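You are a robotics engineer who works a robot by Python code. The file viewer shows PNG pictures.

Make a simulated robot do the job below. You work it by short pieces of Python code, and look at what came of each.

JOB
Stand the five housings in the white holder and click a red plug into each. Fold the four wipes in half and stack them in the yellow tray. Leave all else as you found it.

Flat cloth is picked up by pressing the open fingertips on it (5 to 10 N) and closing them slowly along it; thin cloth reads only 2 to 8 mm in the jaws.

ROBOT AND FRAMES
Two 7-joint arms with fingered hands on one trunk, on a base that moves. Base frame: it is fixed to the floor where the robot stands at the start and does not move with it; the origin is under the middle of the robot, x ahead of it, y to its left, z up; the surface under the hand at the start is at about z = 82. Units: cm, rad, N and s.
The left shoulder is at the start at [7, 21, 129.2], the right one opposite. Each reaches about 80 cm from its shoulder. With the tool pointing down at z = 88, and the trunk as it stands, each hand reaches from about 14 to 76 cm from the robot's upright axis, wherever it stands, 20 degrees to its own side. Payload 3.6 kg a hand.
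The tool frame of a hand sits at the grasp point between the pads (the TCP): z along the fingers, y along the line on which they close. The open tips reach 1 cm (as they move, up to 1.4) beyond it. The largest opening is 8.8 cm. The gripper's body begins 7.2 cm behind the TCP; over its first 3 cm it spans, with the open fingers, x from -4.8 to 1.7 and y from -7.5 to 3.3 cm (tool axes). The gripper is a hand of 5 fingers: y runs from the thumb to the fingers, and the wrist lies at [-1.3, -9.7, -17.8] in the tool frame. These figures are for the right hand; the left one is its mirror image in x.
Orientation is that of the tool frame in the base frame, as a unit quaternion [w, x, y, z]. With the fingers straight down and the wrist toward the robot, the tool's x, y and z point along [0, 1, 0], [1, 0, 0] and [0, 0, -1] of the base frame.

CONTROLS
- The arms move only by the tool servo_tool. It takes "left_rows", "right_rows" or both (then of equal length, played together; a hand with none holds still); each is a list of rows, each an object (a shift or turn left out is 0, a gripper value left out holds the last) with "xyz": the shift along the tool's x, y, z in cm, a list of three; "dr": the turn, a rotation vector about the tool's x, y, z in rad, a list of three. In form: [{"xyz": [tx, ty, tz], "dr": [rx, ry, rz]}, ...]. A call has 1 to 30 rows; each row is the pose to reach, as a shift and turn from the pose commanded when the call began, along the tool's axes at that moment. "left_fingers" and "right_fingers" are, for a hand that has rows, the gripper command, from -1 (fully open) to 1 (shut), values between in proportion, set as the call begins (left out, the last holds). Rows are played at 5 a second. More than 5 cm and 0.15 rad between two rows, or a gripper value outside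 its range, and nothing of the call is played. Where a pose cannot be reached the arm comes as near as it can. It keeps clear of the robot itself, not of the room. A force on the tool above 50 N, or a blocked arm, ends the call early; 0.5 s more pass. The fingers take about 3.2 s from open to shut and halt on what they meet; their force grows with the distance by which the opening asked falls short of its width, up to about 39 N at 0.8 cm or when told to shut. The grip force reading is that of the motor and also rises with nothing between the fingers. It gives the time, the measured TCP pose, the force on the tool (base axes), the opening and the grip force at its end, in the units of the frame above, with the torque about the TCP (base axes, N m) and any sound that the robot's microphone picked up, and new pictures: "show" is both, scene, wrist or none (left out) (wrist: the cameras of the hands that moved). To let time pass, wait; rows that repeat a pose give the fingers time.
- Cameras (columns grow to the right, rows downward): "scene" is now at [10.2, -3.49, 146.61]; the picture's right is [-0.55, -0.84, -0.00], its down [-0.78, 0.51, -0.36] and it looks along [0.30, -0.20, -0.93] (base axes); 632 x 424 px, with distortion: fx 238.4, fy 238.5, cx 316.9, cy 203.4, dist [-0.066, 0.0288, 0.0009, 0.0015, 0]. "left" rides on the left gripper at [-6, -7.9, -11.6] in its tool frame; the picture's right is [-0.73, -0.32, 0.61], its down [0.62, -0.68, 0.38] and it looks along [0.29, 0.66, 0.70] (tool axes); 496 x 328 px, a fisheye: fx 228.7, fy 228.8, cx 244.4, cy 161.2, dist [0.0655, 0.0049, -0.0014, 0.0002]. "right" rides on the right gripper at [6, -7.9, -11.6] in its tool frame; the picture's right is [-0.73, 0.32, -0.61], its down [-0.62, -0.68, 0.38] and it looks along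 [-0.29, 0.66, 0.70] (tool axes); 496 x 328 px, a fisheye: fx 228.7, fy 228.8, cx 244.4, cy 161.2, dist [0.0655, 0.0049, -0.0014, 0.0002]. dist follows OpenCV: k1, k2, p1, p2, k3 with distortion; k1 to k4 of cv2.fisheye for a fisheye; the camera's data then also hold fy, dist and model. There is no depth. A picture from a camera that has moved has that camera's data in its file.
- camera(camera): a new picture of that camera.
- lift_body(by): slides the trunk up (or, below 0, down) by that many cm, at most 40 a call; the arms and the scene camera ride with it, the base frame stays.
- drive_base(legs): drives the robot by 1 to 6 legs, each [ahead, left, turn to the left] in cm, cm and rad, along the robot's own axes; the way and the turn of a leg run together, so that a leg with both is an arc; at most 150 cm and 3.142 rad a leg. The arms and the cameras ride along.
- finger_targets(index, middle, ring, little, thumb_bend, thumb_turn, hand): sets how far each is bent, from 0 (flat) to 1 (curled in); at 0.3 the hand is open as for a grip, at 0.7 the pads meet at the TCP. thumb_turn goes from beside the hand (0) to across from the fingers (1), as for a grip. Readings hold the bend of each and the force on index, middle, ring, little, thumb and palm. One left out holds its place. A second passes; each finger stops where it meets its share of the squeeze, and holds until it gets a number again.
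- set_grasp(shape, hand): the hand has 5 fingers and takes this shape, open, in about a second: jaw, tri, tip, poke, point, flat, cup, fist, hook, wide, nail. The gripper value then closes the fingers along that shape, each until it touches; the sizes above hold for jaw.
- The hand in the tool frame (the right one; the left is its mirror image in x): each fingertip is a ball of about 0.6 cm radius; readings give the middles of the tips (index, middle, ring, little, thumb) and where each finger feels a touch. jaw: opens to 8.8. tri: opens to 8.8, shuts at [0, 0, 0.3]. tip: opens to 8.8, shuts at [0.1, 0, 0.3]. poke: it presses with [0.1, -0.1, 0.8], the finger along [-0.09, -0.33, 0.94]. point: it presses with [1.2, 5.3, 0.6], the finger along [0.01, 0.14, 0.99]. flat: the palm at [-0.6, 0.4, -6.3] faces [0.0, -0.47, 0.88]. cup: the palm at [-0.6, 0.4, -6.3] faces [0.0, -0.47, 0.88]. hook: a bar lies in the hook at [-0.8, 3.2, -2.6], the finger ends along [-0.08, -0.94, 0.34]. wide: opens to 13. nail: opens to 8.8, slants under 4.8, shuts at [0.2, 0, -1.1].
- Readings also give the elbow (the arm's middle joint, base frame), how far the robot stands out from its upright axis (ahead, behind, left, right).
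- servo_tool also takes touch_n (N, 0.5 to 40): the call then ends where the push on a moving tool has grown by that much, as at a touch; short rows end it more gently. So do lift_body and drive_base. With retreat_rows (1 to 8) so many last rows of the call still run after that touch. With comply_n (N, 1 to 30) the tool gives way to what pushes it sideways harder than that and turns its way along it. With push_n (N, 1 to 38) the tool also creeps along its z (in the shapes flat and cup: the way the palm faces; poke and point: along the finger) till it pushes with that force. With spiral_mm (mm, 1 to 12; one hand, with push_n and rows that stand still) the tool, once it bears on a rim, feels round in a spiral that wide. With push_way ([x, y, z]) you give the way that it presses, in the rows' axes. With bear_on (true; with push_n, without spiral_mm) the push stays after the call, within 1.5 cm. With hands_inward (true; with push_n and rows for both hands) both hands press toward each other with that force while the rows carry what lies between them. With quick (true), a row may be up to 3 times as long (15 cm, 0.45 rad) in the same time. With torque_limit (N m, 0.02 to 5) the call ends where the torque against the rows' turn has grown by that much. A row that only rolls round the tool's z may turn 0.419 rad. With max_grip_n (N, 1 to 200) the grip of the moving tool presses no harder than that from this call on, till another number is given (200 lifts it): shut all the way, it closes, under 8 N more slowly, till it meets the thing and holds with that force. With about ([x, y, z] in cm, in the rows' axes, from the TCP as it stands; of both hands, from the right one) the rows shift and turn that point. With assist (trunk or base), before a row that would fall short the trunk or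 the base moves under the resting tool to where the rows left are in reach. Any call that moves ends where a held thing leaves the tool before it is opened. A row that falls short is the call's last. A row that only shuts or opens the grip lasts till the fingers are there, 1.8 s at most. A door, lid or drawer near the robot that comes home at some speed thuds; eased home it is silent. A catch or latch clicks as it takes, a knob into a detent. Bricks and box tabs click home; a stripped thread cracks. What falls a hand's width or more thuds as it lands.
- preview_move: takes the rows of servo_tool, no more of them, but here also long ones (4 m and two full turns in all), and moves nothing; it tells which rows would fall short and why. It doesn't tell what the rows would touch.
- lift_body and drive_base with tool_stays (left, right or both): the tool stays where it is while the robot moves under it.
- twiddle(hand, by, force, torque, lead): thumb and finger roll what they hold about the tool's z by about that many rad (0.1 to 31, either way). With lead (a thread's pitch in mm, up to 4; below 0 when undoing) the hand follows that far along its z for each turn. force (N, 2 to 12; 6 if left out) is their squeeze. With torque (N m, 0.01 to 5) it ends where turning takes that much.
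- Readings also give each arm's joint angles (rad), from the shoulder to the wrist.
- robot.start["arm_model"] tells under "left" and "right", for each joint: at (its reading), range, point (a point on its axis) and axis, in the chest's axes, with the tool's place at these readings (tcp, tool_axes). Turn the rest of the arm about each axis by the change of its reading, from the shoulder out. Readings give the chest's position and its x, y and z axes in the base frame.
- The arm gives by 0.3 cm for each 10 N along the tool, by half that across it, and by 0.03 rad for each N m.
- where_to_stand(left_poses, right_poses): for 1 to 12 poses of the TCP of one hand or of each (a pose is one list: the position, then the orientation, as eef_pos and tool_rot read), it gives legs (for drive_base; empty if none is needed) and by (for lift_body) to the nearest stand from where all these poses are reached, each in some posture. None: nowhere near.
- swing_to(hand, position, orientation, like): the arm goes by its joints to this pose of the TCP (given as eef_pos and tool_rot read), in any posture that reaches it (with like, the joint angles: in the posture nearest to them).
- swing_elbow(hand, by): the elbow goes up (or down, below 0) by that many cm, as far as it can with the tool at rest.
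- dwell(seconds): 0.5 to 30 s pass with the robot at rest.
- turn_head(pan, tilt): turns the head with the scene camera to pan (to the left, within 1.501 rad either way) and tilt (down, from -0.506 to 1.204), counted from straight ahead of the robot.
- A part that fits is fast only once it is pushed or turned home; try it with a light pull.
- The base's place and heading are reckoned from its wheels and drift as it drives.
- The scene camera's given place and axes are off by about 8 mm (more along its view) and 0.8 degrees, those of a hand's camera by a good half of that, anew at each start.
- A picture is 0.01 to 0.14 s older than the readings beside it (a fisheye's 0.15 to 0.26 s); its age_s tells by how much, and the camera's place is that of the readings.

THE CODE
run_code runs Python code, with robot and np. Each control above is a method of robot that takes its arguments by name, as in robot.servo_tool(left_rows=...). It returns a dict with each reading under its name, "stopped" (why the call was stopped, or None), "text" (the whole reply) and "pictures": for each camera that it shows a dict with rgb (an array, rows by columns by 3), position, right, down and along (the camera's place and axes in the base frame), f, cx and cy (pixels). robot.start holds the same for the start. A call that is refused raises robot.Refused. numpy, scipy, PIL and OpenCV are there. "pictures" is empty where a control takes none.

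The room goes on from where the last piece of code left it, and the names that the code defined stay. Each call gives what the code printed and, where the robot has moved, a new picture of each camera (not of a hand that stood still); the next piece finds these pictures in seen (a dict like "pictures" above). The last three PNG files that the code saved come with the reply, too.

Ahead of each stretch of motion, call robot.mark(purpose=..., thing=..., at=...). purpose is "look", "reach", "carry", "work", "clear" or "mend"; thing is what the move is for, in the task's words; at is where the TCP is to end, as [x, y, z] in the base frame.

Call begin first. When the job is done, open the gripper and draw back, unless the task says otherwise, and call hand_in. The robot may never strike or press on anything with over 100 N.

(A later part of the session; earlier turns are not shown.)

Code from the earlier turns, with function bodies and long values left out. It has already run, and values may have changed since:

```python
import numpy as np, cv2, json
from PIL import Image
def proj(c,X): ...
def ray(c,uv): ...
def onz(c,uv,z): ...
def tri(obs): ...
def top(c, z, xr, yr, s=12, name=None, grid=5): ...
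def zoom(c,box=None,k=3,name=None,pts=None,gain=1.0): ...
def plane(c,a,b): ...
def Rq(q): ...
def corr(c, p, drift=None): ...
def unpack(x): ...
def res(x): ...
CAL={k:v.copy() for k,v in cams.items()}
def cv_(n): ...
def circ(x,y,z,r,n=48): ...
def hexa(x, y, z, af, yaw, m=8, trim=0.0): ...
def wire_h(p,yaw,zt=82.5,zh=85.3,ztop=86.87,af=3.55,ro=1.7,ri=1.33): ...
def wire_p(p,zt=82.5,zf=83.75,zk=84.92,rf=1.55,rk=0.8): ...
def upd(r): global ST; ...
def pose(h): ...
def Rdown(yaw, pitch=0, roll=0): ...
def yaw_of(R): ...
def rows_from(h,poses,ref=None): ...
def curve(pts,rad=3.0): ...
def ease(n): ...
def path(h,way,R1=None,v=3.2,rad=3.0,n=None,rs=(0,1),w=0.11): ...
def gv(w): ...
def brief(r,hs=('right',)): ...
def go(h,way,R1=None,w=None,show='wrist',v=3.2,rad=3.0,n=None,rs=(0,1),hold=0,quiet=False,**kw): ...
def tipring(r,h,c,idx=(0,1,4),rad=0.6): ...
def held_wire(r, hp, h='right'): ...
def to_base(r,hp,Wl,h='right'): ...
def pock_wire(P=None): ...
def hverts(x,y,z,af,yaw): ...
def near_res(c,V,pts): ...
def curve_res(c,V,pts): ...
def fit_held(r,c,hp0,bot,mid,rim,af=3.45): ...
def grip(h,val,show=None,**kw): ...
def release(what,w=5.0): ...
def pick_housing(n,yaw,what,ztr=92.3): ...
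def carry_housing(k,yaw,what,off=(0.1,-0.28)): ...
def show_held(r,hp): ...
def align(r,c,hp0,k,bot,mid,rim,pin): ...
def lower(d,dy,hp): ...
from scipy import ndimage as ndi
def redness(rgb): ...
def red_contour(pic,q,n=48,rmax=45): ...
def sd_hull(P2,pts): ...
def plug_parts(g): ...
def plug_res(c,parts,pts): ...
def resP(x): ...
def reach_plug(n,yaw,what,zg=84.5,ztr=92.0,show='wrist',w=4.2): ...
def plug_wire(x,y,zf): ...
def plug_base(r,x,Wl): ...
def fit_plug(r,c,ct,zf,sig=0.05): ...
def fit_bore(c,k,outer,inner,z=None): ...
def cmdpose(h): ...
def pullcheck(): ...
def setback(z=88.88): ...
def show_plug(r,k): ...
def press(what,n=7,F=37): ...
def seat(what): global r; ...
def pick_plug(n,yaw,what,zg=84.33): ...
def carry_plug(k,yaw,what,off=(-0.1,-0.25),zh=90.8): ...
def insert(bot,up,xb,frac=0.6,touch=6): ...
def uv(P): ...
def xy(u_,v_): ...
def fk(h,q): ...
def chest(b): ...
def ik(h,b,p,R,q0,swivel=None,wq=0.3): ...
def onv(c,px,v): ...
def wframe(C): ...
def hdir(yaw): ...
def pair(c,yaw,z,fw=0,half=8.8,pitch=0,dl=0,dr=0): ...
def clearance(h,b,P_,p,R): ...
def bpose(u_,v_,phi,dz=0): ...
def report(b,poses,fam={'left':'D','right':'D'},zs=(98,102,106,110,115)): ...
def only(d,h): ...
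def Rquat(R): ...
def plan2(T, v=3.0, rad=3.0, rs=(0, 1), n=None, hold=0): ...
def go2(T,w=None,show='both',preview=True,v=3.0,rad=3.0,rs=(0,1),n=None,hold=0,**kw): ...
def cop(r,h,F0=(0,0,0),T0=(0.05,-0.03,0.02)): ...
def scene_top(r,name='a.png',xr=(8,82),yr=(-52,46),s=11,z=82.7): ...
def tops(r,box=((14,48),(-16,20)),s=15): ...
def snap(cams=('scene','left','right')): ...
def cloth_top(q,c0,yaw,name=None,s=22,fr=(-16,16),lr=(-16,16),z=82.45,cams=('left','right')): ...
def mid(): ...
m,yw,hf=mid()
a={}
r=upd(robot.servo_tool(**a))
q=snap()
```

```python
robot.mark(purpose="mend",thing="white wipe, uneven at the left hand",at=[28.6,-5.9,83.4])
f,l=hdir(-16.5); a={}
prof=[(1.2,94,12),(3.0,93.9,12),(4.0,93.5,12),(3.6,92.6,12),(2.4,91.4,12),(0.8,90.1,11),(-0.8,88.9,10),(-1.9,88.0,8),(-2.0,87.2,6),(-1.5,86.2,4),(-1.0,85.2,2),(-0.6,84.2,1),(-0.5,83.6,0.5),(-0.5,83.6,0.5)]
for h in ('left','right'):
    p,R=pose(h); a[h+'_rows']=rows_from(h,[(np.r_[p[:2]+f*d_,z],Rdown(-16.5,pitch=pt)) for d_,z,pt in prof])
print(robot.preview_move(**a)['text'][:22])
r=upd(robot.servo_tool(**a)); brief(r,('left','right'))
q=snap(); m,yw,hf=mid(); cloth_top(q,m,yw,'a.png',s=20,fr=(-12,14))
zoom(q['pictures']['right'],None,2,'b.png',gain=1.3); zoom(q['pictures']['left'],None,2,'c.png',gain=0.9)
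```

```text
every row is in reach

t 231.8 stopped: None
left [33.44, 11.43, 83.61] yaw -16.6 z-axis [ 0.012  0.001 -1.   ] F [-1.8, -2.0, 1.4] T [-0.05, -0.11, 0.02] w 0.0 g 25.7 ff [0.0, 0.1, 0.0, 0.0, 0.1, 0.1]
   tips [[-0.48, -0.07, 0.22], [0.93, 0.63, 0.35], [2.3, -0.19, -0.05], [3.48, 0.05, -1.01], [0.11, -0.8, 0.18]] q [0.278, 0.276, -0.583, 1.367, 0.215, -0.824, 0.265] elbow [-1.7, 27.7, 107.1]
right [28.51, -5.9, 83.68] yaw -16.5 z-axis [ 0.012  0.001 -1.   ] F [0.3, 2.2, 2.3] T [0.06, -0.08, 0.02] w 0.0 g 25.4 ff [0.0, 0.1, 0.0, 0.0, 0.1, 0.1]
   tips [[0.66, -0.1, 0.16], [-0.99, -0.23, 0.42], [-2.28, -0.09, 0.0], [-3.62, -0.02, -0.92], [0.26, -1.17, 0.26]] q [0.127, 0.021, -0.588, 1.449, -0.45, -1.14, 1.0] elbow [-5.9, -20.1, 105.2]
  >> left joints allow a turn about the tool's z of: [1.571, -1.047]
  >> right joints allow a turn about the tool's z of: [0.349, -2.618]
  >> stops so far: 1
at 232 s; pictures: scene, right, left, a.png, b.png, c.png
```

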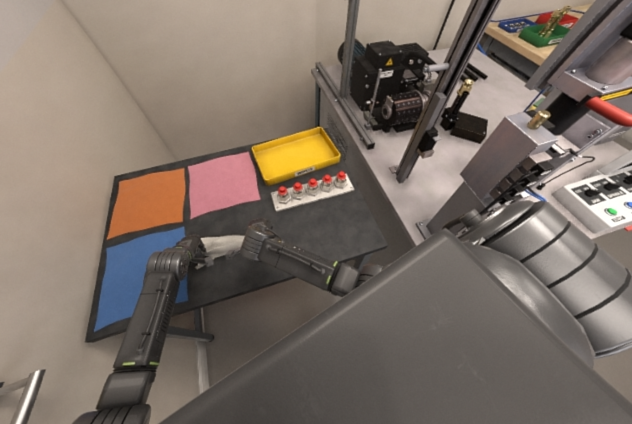

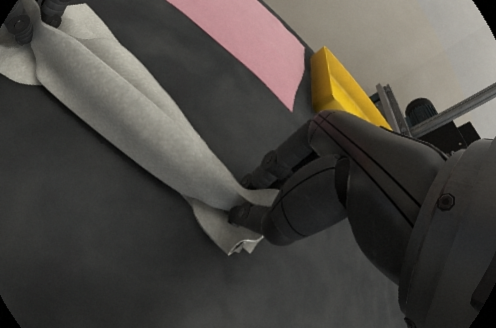

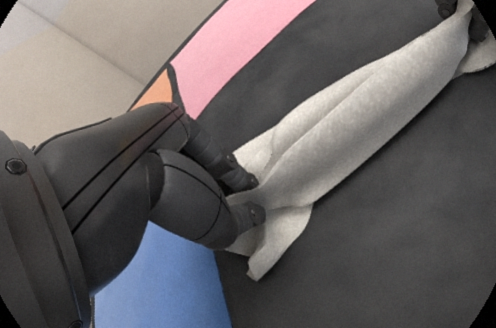

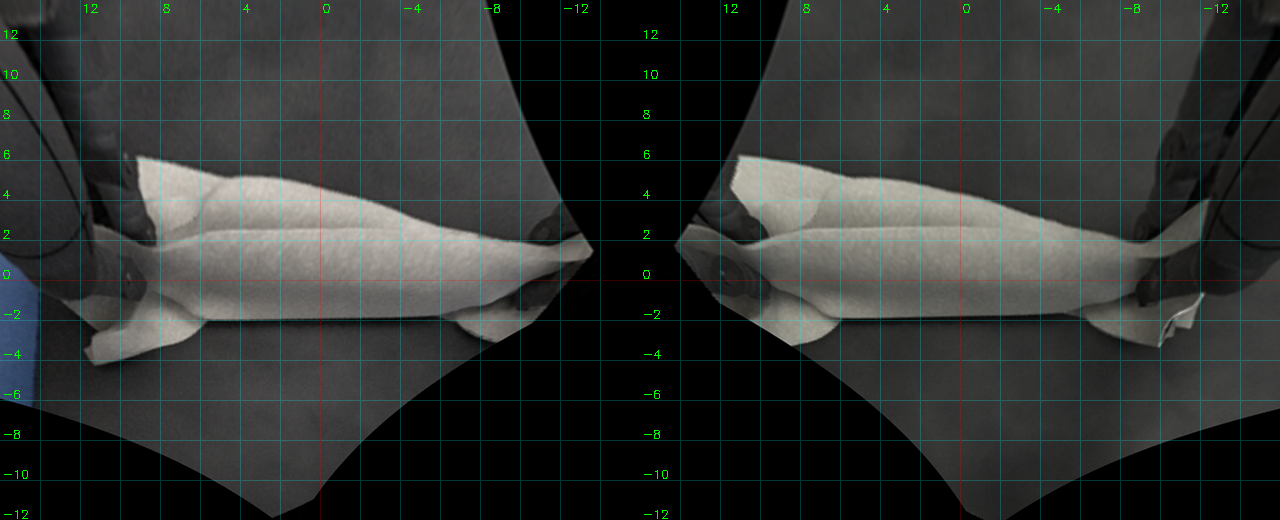

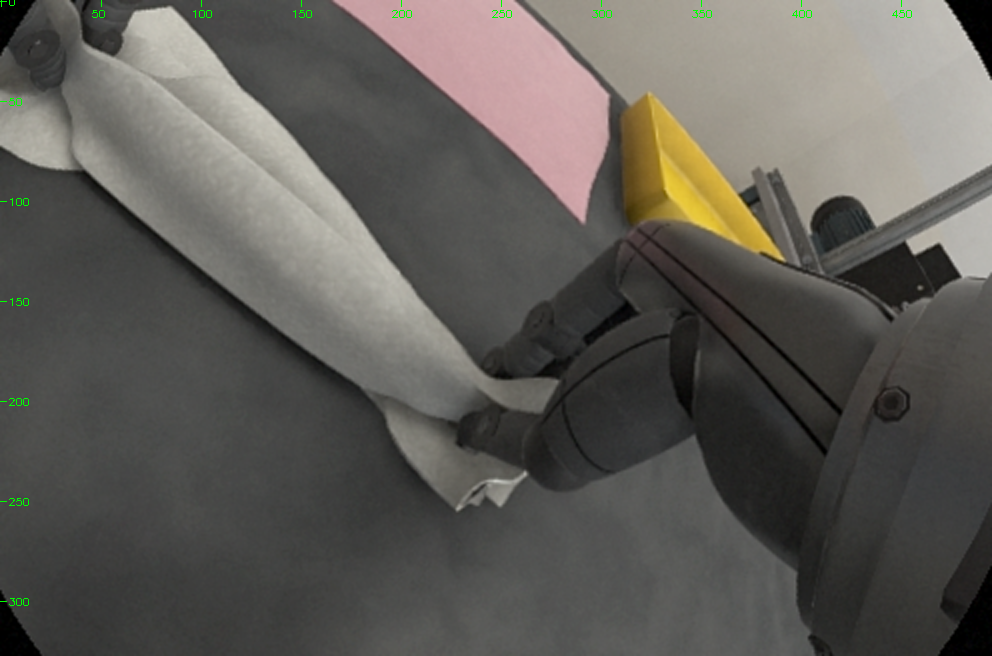

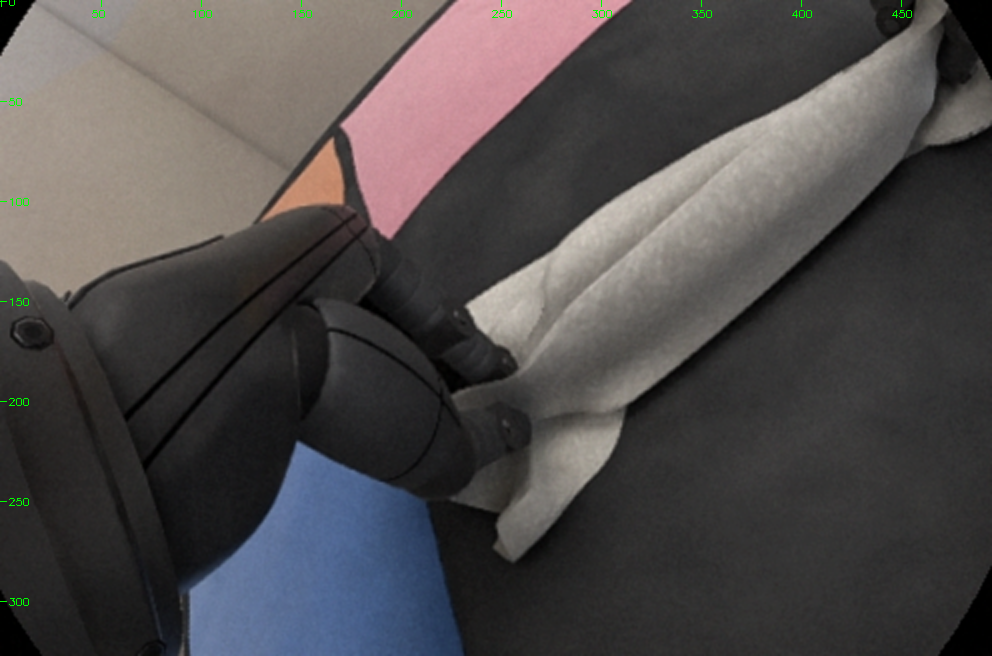

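```python
f,l=hdir(-16.5); a={}
prof=[(0.3,85,1),(1.2,87.5,4),(2.8,90.5,8),(4.8,93,11),(7,94.8,13),(8.5,95.6,14),(9,95.8,14),(9,95.8,14),(9,95.8,14)]
for h in ('left','right'):
    p,R=pose(h); a[h+'_rows']=rows_from(h,[(np.r_[p[:2]+f*d_,z],Rdown(-16.5,pitch=pt)) for d_,z,pt in prof])
print(robot.preview_move(**a)['text'][:22])
r=upd(robot.servo_tool(**a)); brief(r,('left','right'))
q=snap(); m,yw,hf=mid()
def vert_view(q,m,yw,name=None,off=0,s=22,cams=('left','right'),zr=(-14,6)):
    f,l=hdir(yw); ims=[]
    for h in cams:
        c=corr(q['pictures'][h],CAL[h]); Zs=np.arange(zr[1],zr[0],-1/s); Ls=np.arange(15,-15,-1/s); L,Zz=np.meshgrid(Ls,Zs)
        Pw=np.c_[m[None,:2]+off*f+L.reshape(-1,1)*l,m[2]+Zz.ravel()]
        U=proj(c,Pw).astype(np.float32); im=cv2.remap(np.ascontiguousarray(c['rgb']),U[:,0].reshape(L.shape),U[:,1].reshape(L.shape),cv2.INTER_CUBIC); im=(255*(im/255.)**0.8).astype(np.uint8); ov=im.copy()
        for x in range(zr[0],zr[1],2): y_=int((zr[1]-x)*s); cv2.line(ov,(0,y_),(im.shape[1],y_),(0,255,255) if x else (255,0,0),1)
        for x in range(-14,15,2): y_=int((15-x)*s); cv2.line(ov,(y_,0),(y_,im.shape[0]),(0,255,255) if x else (255,0,0),1)
        im=cv2.addWeighted(im,0.8,ov,0.2,0)
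        for x in range(zr[0],zr[1],2): cv2.putText(im,str(x),(2,int((zr[1]-x)*s)-2),0,0.4,(0,255,0),1)
        for x in range(-12,15,4): cv2.putText(im,str(x),(int((15-x)*s)+2,12),0,0.4,(0,255,0),1)
        ims.append(im)
    im=np.hstack(ims)
    if name: Image.fromarray(im).save(name)
    return im
vert_view(q,m,yw,'a.png',s=20); vert_view(q,m,yw,'b.png',s=20,cams=('scene',))
```

```text
every row is in reach

t 233.7 stopped: None
left [42.16, 8.94, 95.74] yaw -16.6 z-axis [ 0.227 -0.071 -0.971] F [-1.1, -0.5, -0.6] T [-0.02, -0.1, -0.02] w 0.0 g 24.7 ff [0.0, 0.1, 0.1, 0.0, 0.1, 0.0]
   tips [[-0.57, 0.0, 0.34], [0.93, 0.63, 0.35], [2.3, -0.19, -0.05], [3.48, 0.05, -1.01], [0.11, -0.8, 0.18]] q [0.44, 0.237, -0.536, 1.454, 0.215, -0.853, 0.26] elbow [2.8, 26.7, 109.1]
right [37.19, -8.4, 95.74] yaw -16.4 z-axis [ 0.23  -0.076 -0.97 ] F [-0.4, 0.9, -0.8] T [-0.01, -0.12, -0.01] w 0.0 g 24.5 ff [0.0, 0.0, 0.1, 0.0, 0.0, 0.0]
   tips [[0.64, -0.09, 0.24], [-0.87, -0.25, 0.32], [-2.28, -0.09, 0.0], [-3.62, -0.02, -0.92], [0.26, -1.17, 0.26]] q [0.284, 0.045, -0.555, 1.597, -0.492, -1.227, 0.901] elbow [-1.1, -21.0, 106.5]
  >> left joints allow a turn about the tool's z of: [1.745, -0.873]
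  >> right joints allow a turn about the tool's z of: [0.349, -2.967]
  >> stops so far: 1
at 234 s; pictures: scene, right, left, a.png, b.png
```

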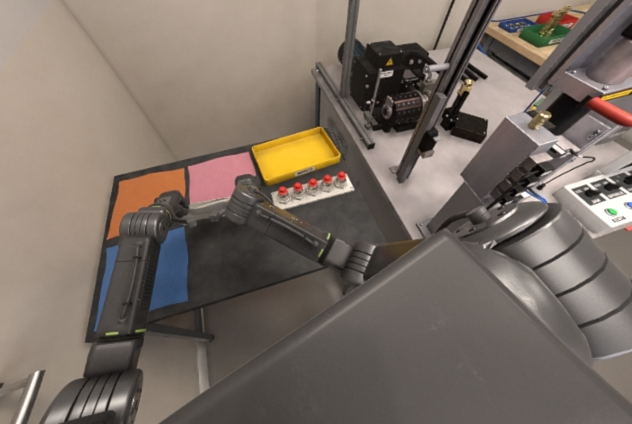

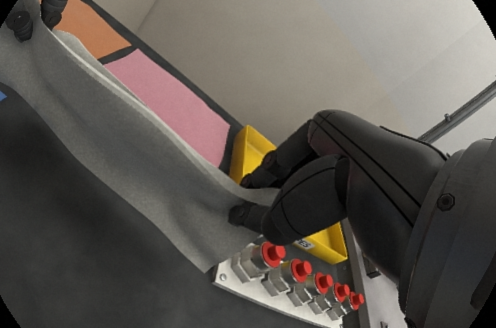

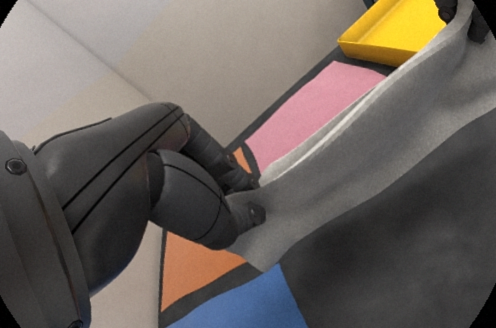

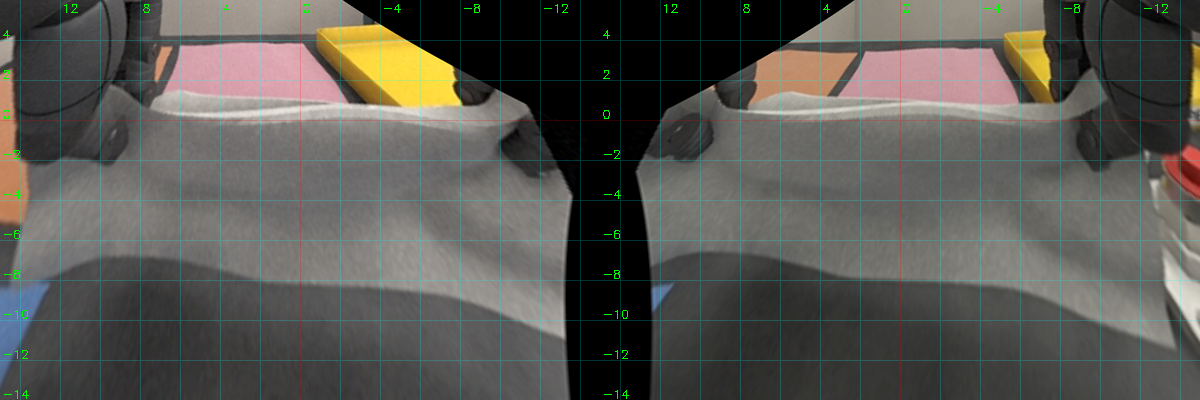

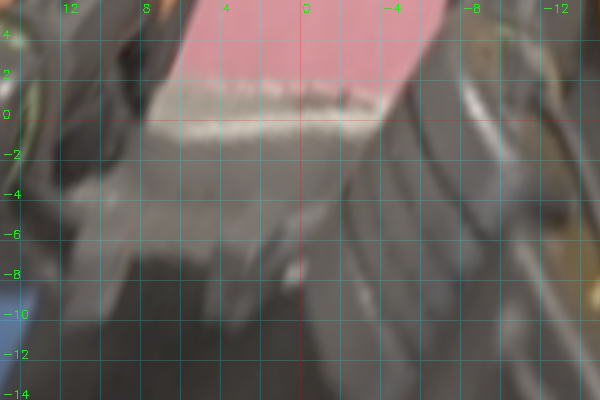

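```python
robot.mark(purpose="mend",thing="white wipe, lay it out folded",at=[24.5,-4.6,83.7])
a={}
prof=[(1.0,95.0,14),(2.0,93.8,14),(1.4,92.7,14),(0,91.6,14),(-1.8,90.5,14),(-3.7,89.6,14),(-5.6,88.9,14),(-7.5,88.2,14),(-9.3,87.4,13),(-10.9,86.5,12),(-12.2,85.5,10),(-13.1,84.6,7),(-13.6,83.9,4),(-13.8,83.7,3),(-13.8,83.7,3)]
for h in ('left','right'):
    p,R=pose(h); a[h+'_rows']=rows_from(h,[(np.r_[p[:2]+f*d_,z],Rdown(-16.5,pitch=pt)) for d_,z,pt in prof])
t=robot.preview_move(**a)['text']; print(t[:22]); assert t.startswith('every')
r=upd(robot.servo_tool(**a)); brief(r,('left','right'))
q=snap(); m,yw,hf=mid(); cloth_top(q,m,yw,'a.png',s=20,fr=(-8,18))
zoom(q['pictures']['right'],None,2,'b.png',gain=1.3); zoom(q['pictures']['left'],None,2,'c.png',gain=0.9)
```

```text
every row is in reach

t 238.2 stopped: None
left [28.94, 12.78, 83.78] yaw -16.3 z-axis [ 0.054 -0.012 -0.998] F [-0.1, -0.7, 3.7] T [0.03, -0.05, -0.01] w 0.01 g 25.2 ff [0.1, 0.0, 0.0, 0.1, 0.0, 0.0]
   tips [[-0.51, 0.0, 0.3], [0.93, 0.63, 0.35], [2.3, -0.19, -0.05], [3.48, 0.05, -1.01], [0.11, -0.8, 0.18]] q [0.108, 0.353, -0.55, 1.569, 0.15, -0.803, 0.318] elbow [-6.6, 30.1, 106.4]
right [23.93, -4.47, 83.77] yaw -16.6 z-axis [ 0.05  -0.01  -0.999] F [0.4, 0.1, 2.2] T [0.04, 0.02, 0.02] w 0.0 g 25.1 ff [0.0, 0.0, 0.0, 0.1, 0.0, 0.1]
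   tips [[0.64, -0.09, 0.24], [-1.0, -0.22, 0.38], [-2.28, -0.09, 0.0], [-3.62, -0.02, -0.92], [0.26, -1.17, 0.26]] q [0.031, 0.072, -0.705, 1.571, -0.541, -1.192, 1.124] elbow [-9.0, -21.4, 104.6]
  >> left joints allow a turn about the tool's z of: [2.269, -0.873]
  >> right joints allow a turn about the tool's z of: [0.349, -4.189]
  >> stops so far: 1
at 238 s; pictures: scene, right, left, a.png, b.png, c.png
```

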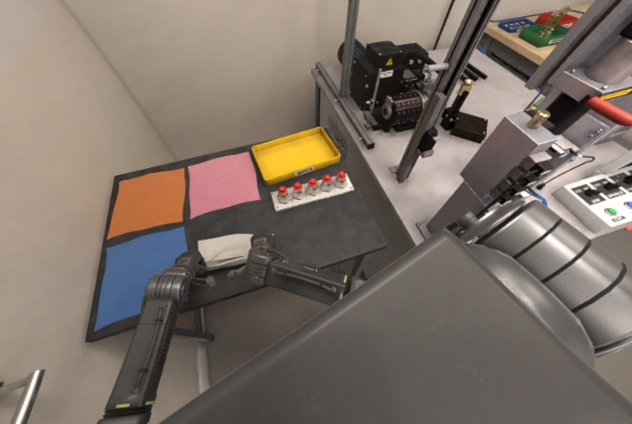

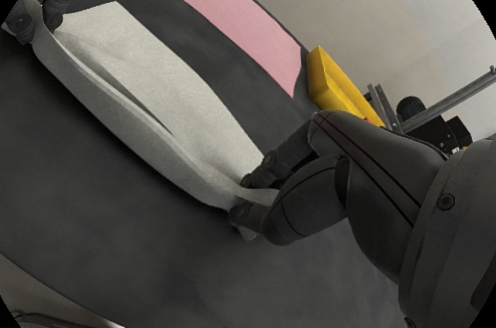

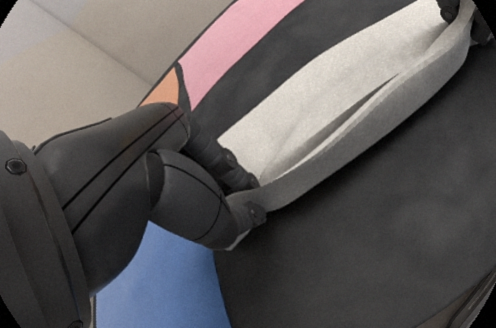

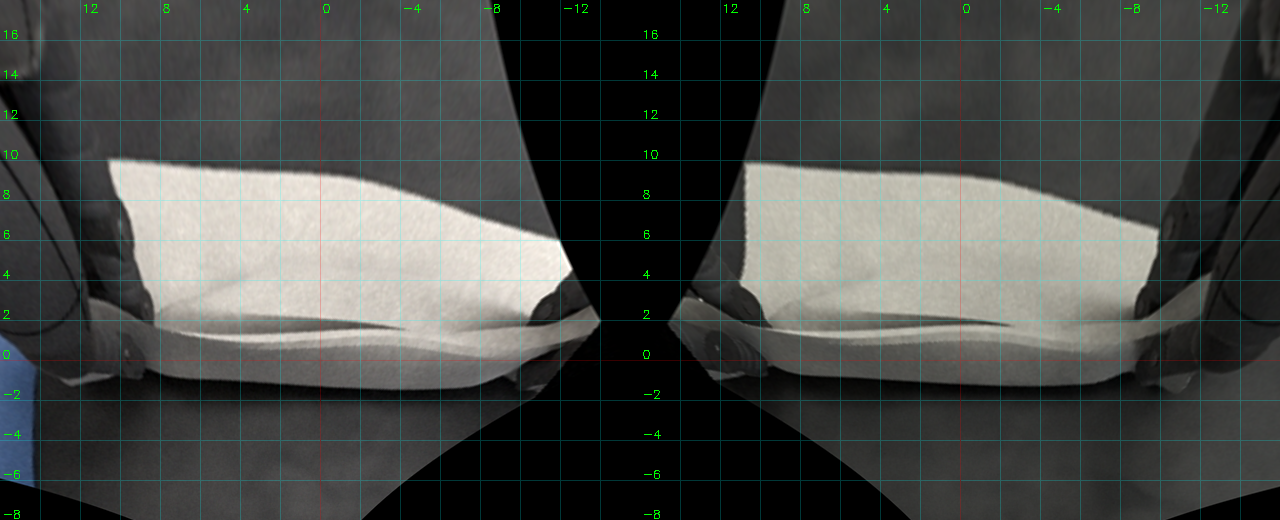

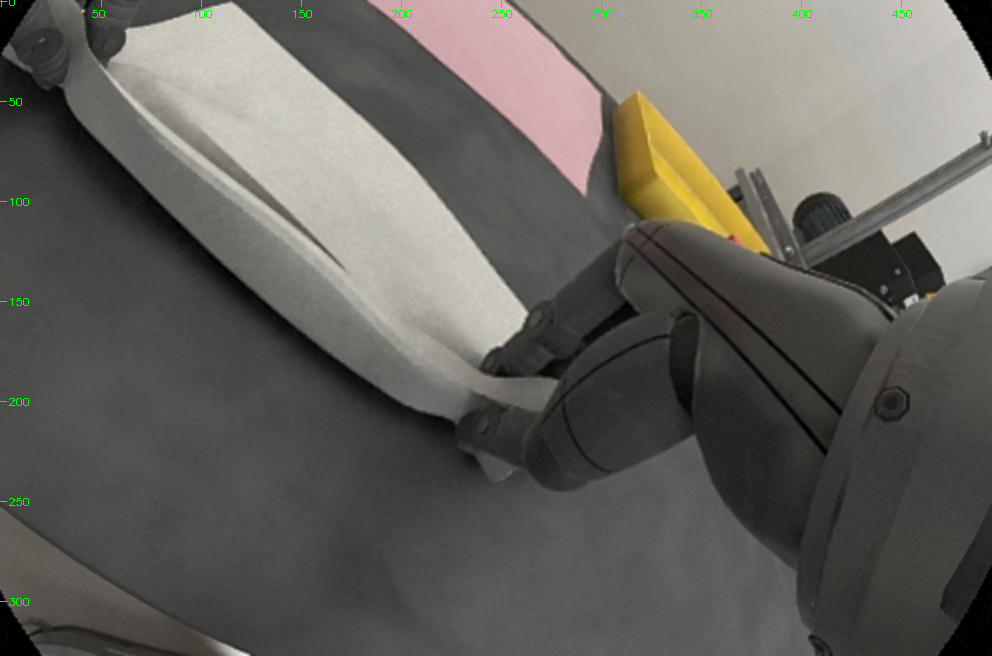

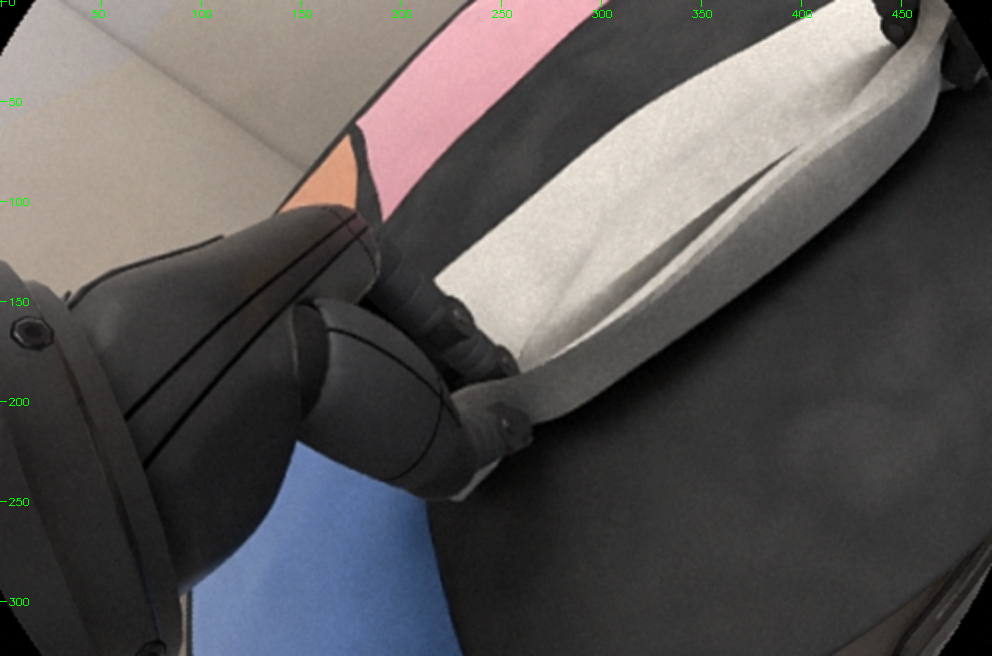

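```python
robot.mark(purpose="mend",thing="white wipe, left hand lets go to take it anew",at=[29.5,12.6,87.5])
ref=cmdpose('left'); p,R=pose('left')
r=upd(robot.servo_tool(left_rows=rows_from('left',[(p+[0,0,0.4],R)]*4,ref),left_fingers=gv(5.0)))
p,R=pose('left')
r=go('left',[p+np.r_[f*0.5,4.0]],Rdown(-16.5),w=8.8,n=6,hold=2,show=None)
q=snap(); cloth_top(q,m,yw,'a.png',s=20,fr=(-8,18))
zoom(q['pictures']['right'],None,2,'b.png',gain=1.3); zoom(q['pictures']['left'],None,2,'c.png',gain=0.9)
```

```text
t 241.5 stopped: None
left [29.46, 12.65, 88.17] yaw -16.3 z-axis [-0.002 -0.001 -1.   ] F [-1.0, 0.0, -0.6] T [-0.02, -0.15, 0.02] w 8.54 g 0.0 ff [0.0, 0.1, 0.1, 0.0, 0.0, 0.1]
   tips [[-0.47, 4.89, 0.16], [0.92, 5.02, 0.32], [2.29, 4.98, 0.05], [3.6, 4.91, -1.49], [-0.01, -4.91, 0.13]] q [0.159, 0.375, -0.541, 1.693, 0.22, -1.009, 0.309] elbow [-5.2, 30.8, 106.9]
  >> left joints allow a turn about the tool's z of: [2.443, -1.047]
  >> stops so far: 1
at 241 s; pictures: scene, left, a.png, b.png, c.png
```

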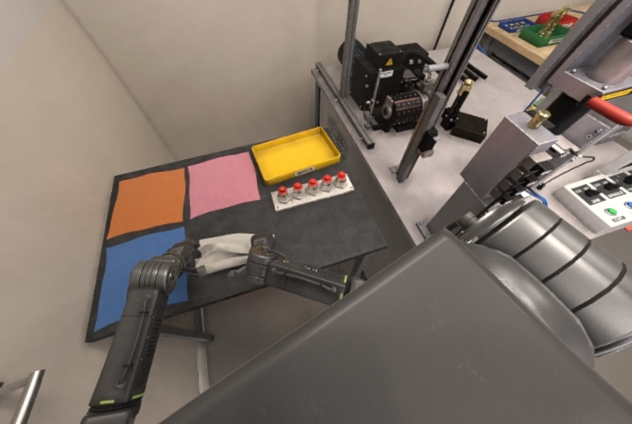

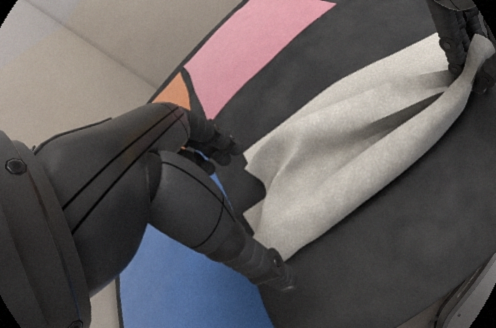

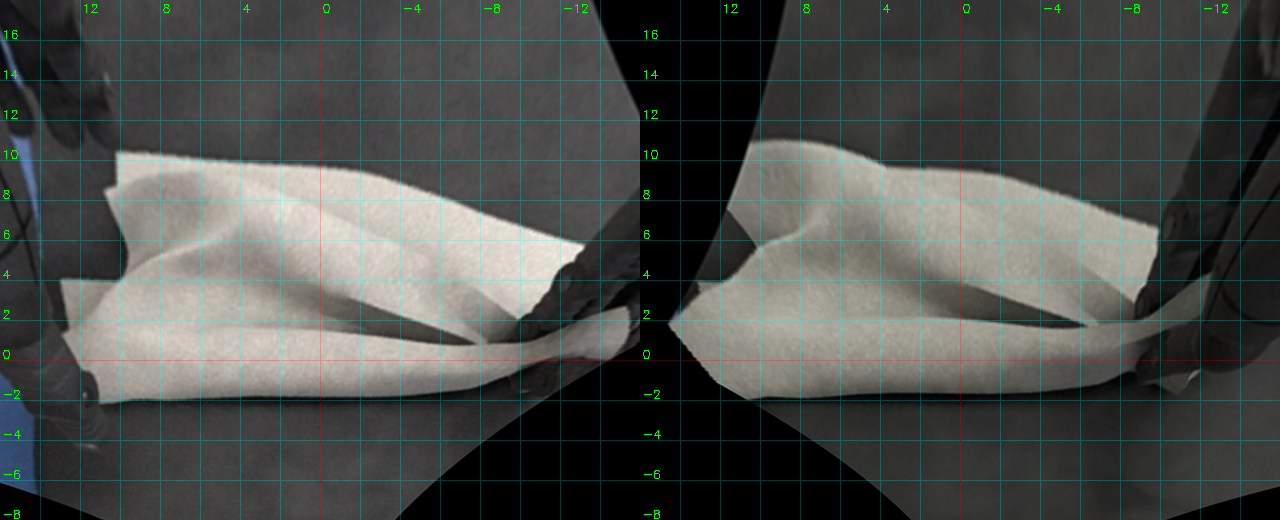

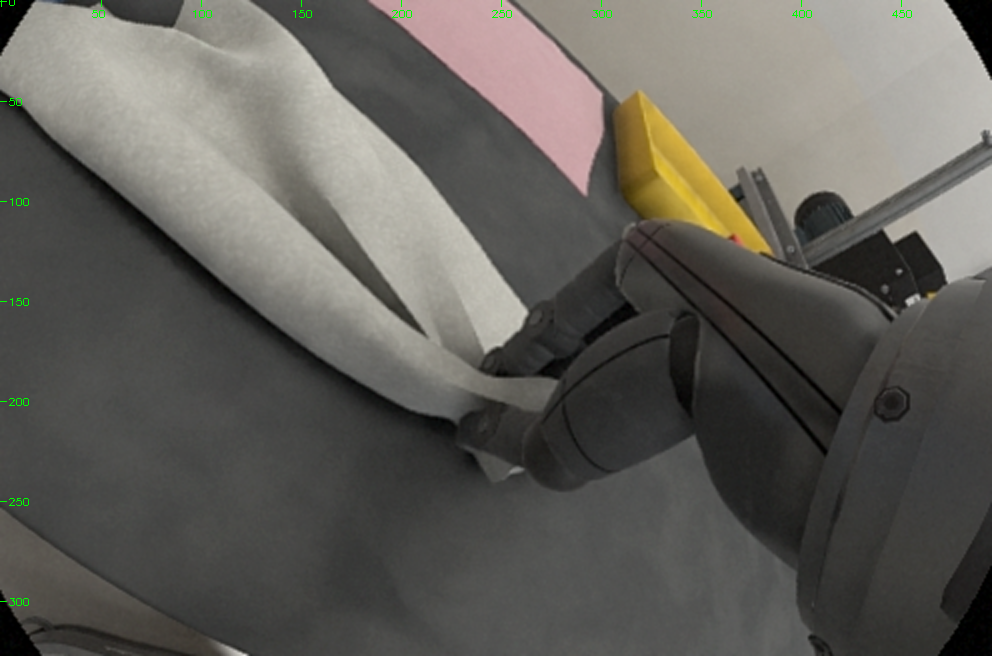

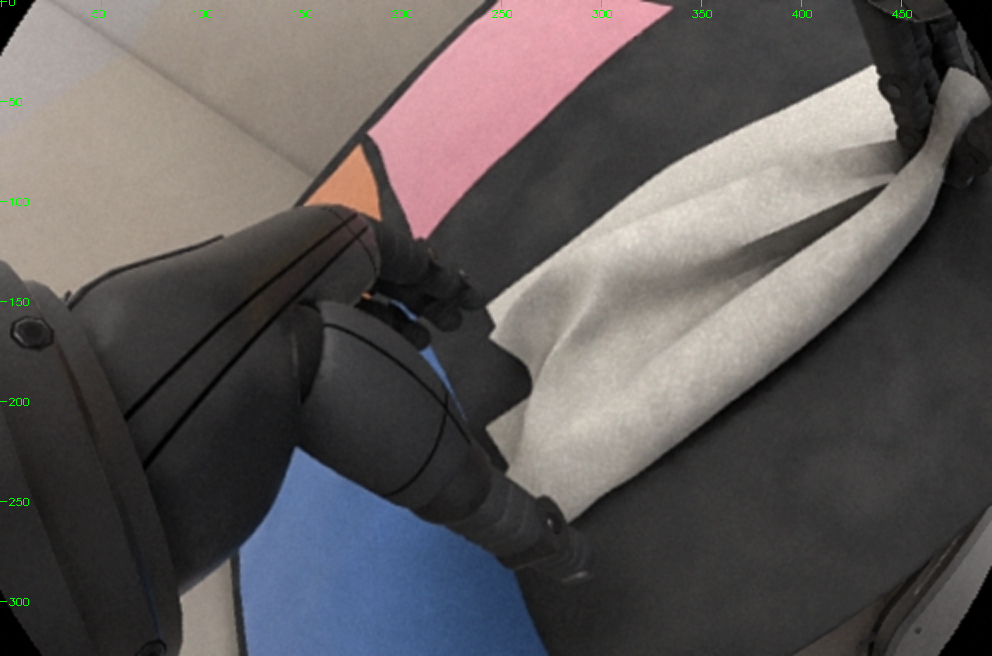

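```python
M0=m.copy(); Y0=yw
robot.mark(purpose="mend",thing="white wipe, right hand lets go",at=[24.5,-4.6,88.2])
ref=cmdpose('right'); p,R=pose('right')
r=upd(robot.servo_tool(right_rows=rows_from('right',[(p+np.r_[-f*0.5,0.5],R),(p+np.r_[-f*1.0,0.6],R),(p+np.r_[-f*1.2,0.7],R)],ref),right_fingers=gv(3.5)))
p,R=pose('right')
r=go('right',[p+np.r_[f*2.5,5.0]],Rdown(-16.5,6),w=6.0,n=6,hold=1,show=None)
q=snap(); cloth_top(q,M0,Y0,'a.png',s=20,fr=(-8,18))
zoom(q['pictures']['right'],None,2,'b.png',gain=1.3); zoom(q['pictures']['left'],None,2,'c.png',gain=0.9)
```

```text
t 244.3 stopped: None
right [25.18, -4.83, 89.48] yaw -16.6 z-axis [ 0.101 -0.035 -0.994] F [-0.5, -0.2, -1.1] T [0.0, -0.15, -0.01] w 6.03 g 0.1 ff [0.0, 0.0, 0.1, 0.0, 0.1, 0.1]
   tips [[0.54, 3.55, 0.43], [-1.05, 3.53, 0.37], [-2.31, 3.64, -0.01], [-3.58, 3.81, -1.25], [0.01, -3.69, 0.16]] q [0.049, 0.087, -0.712, 1.742, -0.546, -1.323, 1.049] elbow [-8.4, -21.9, 104.7]
  >> right joints allow a turn about the tool's z of: [0.349, -4.538]
  >> stops so far: 1
at 244 s; pictures: scene, right, a.png, b.png, c.png
```

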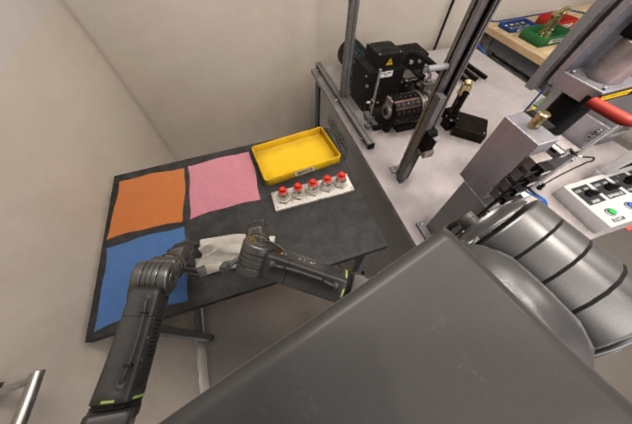

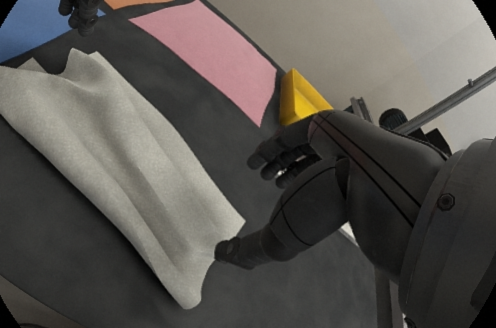

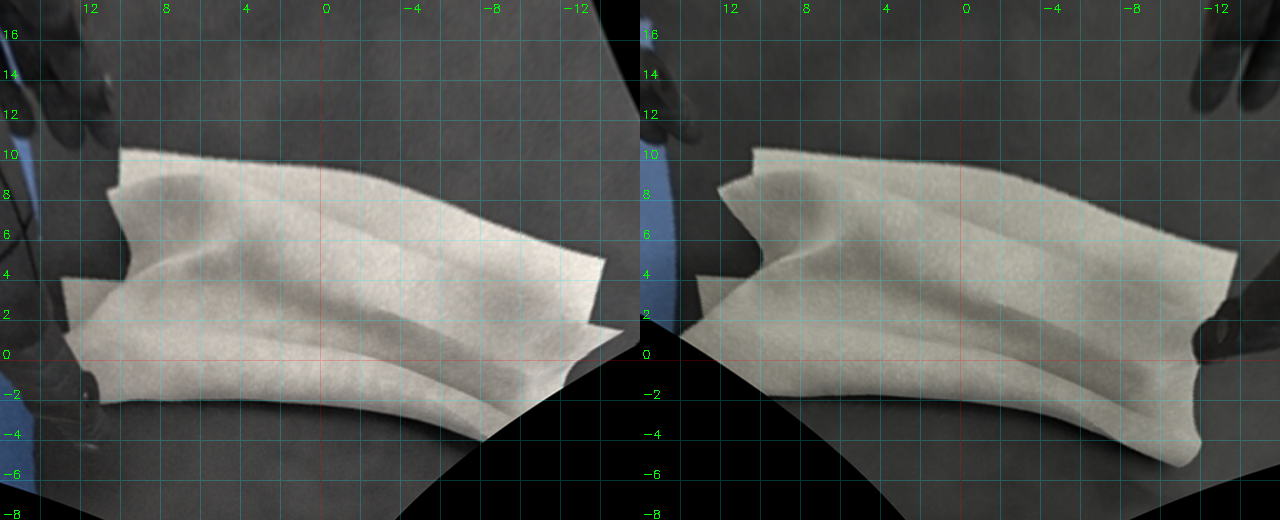

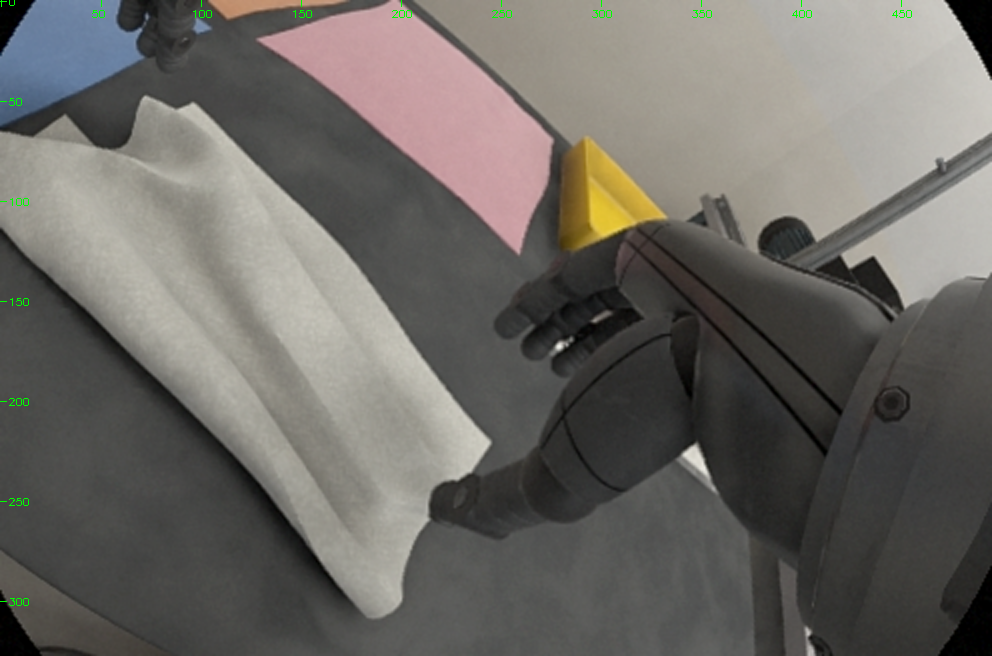

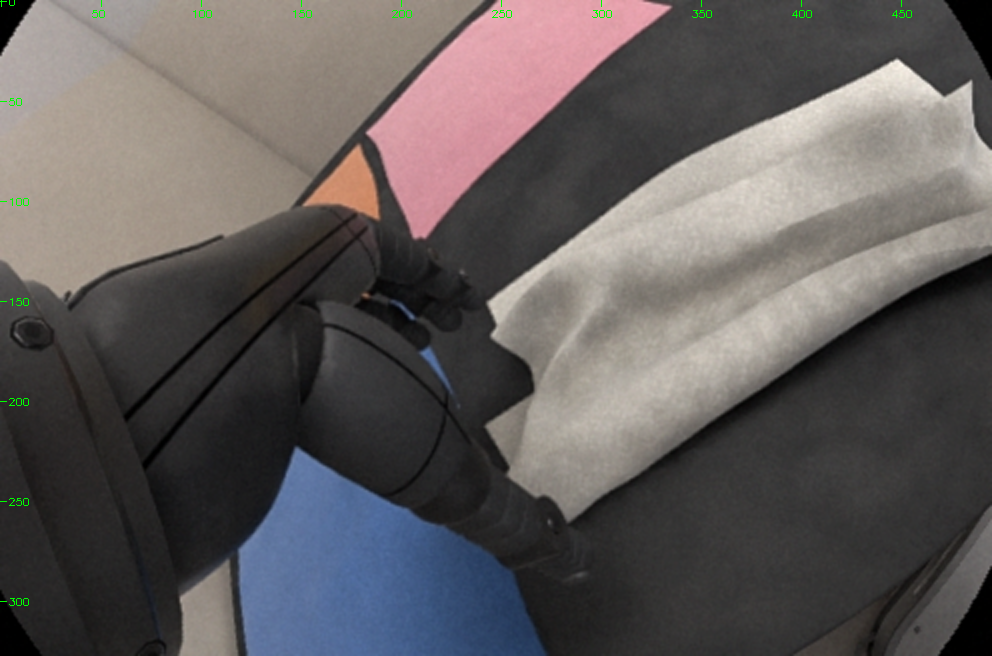

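```python
import matplotlib; matplotlib.use('Agg')
```

```text
Traceback (most recent call last):
  File "code92", line 2, in <module>
    import matplotlib; matplotlib.use('Agg')
    ^^^^^^^^^^^^^^^^^
ModuleNotFoundError: No module named 'matplotlib'
at 244 s; pictures: none, as the robot has not moved
```

```python
def rect(c,c0,yaw,z,fr,lr,s,img=None):
    f_,l_=hdir(yaw); Fs=np.arange(fr[1],fr[0],-1/s); Ls=np.arange(lr[1],lr[0],-1/s); L,F=np.meshgrid(Ls,Fs)
    Pw=np.c_[np.array(c0)[None,:2]+F.reshape(-1,1)*f_+L.reshape(-1,1)*l_,np.full(F.size,z)]
    U=proj(c,Pw).astype(np.float32)
    return cv2.remap(img if img is not None else np.ascontiguousarray(c['rgb']),U[:,0].reshape(F.shape),U[:,1].reshape(F.shape),cv2.INTER_LINEAR)
def hmap(q,c0,yaw,fr=(-8,14),lr=(-16,16),s=12,zs=np.arange(81.9,87.3,0.1),dcal=None,sig=0.55,base=82.4):
    cs=[corr(q['pictures'][h],CAL[h]+(dcal if (h=='left' and dcal is not None) else 0)) for h in ('left','right')]
    G=[]
    for c in cs:
        g=np.log(c['rgb'].astype(np.float32).mean(2)+8); g=cv2.GaussianBlur(g,(0,0),0.8)-cv2.GaussianBlur(g,(0,0),3.5); G.append(np.tanh(g/0.03).astype(np.float32))
    vol=[]; B=lambda x:cv2.GaussianBlur(x,(0,0),sig*s)
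    for z in zs:
        a,b=[rect(c,c0,yaw,z,fr,lr,s,g) for c,g in zip(cs,G)]
        vol.append(B(a*b)/np.sqrt(B(a*a)*B(b*b)+1e-4))
    vol=np.array(vol); vol=ndi.gaussian_filter1d(vol,0.8,axis=0); k=vol.argmax(0); return zs[k]-base,vol.max(0)
def show_h(H,C,fr=(-8,14),lr=(-16,16),s=12,k=2.6,thr=0.3,name='a.png',hmax=4.5):
    im=cv2.applyColorMap(np.clip((H+0.3)/(hmax+0.3)*255,0,255).astype(np.uint8),cv2.COLORMAP_TURBO)[...,::-1].copy(); im[C<thr]=40
    im=cv2.resize(im,None,fx=k,fy=k,interpolation=cv2.INTER_NEAREST); S=s*k
    for x in range(int(np.ceil(fr[0]/2)*2),int(fr[1]),2):
        y_=int((fr[1]-x)*S); cv2.line(im,(0,y_),(im.shape[1],y_),(200,200,200),1); cv2.putText(im,str(x),(2,y_-2),0,0.45,(255,255,255),1)
    for x in range(int(np.ceil(lr[0]/2)*2),int(lr[1]),2):
        y_=int((lr[1]-x)*S); cv2.line(im,(y_,0),(y_,im.shape[0]),(200,200,200),1); cv2.putText(im,str(x),(y_+2,12),0,0.45,(255,255,255),1)
    if name: Image.fromarray(im).save(name)
    return im
best=[]
for dv in (-0.008,-0.004,0,0.004,0.008):
    for du in (-0.008,-0.004,0,0.004,0.008):
        H,C=hmap(q,M0,Y0,fr=(-2,8),lr=(-9,9),s=10,zs=np.arange(82.2,86,0.15),dcal=np.array([du,dv,0,0,0,0])); best.append((C.mean(),du,dv))
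best.sort(reverse=True); print(best[:6])
DC=np.array([best[0][1],best[0][2],0,0,0,0])
H,C=hmap(q,M0,Y0,dcal=DC); show_h(H,C)
for l_ in (8,6,0,-7,-9,-11):
    j=int((16-l_)*12); print(l_,' '.join('%.1f'%H[int((14-f_)*12),j] if C[int((14-f_)*12),j]>0.3 else ' - ' for f_ in np.arange(-6,11.1,1)))
```

```text
[(np.float32(0.8120619), 0.004, -0.004), (np.float32(0.8104105), 0.004, -0.008), (np.float32(0.81003624), 0.008, 0), (np.float32(0.80817497), 0, -0.008), (np.float32(0.8057798), 0.008, 0.004), (np.float32(0.80360407), 0.008, -0.004)]
8  -   -   -  1.7 1.5 -0.1 2.7 1.9 1.8 1.6 1.7 1.8 2.2 1.8 1.5 0.7 -0.2 0.4
6  -   -  3.5 2.4 1.8 -0.2 2.8 -0.3 1.3 2.6 2.5 3.6 3.7 3.4 2.7 1.8 1.0 0.2
0 0.9 4.8 4.8 3.6 1.4 3.5 1.8 1.6 1.2 0.2 3.3 4.5 3.5 2.7 2.0 1.1 0.4 -0.4
-7  -  -0.5 0.5 2.2 2.0 2.4 2.5 0.5 2.9 3.2 2.3 1.3 0.9 0.8 0.5 -0.3 -0.5 1.6
-9  -   -   -  1.2 1.8 1.7 0.3 2.7 1.9 1.4 1.5 0.9 0.4 0.1 -0.3 -0.5 1.4 1.0
-11  -   -   -   -  1.2 1.2  -   -  1.8 1.6 1.1 0.5 -0.0 -0.2 -0.5 -0.5 1.6 1.5
at 244 s; pictures: a.png
```

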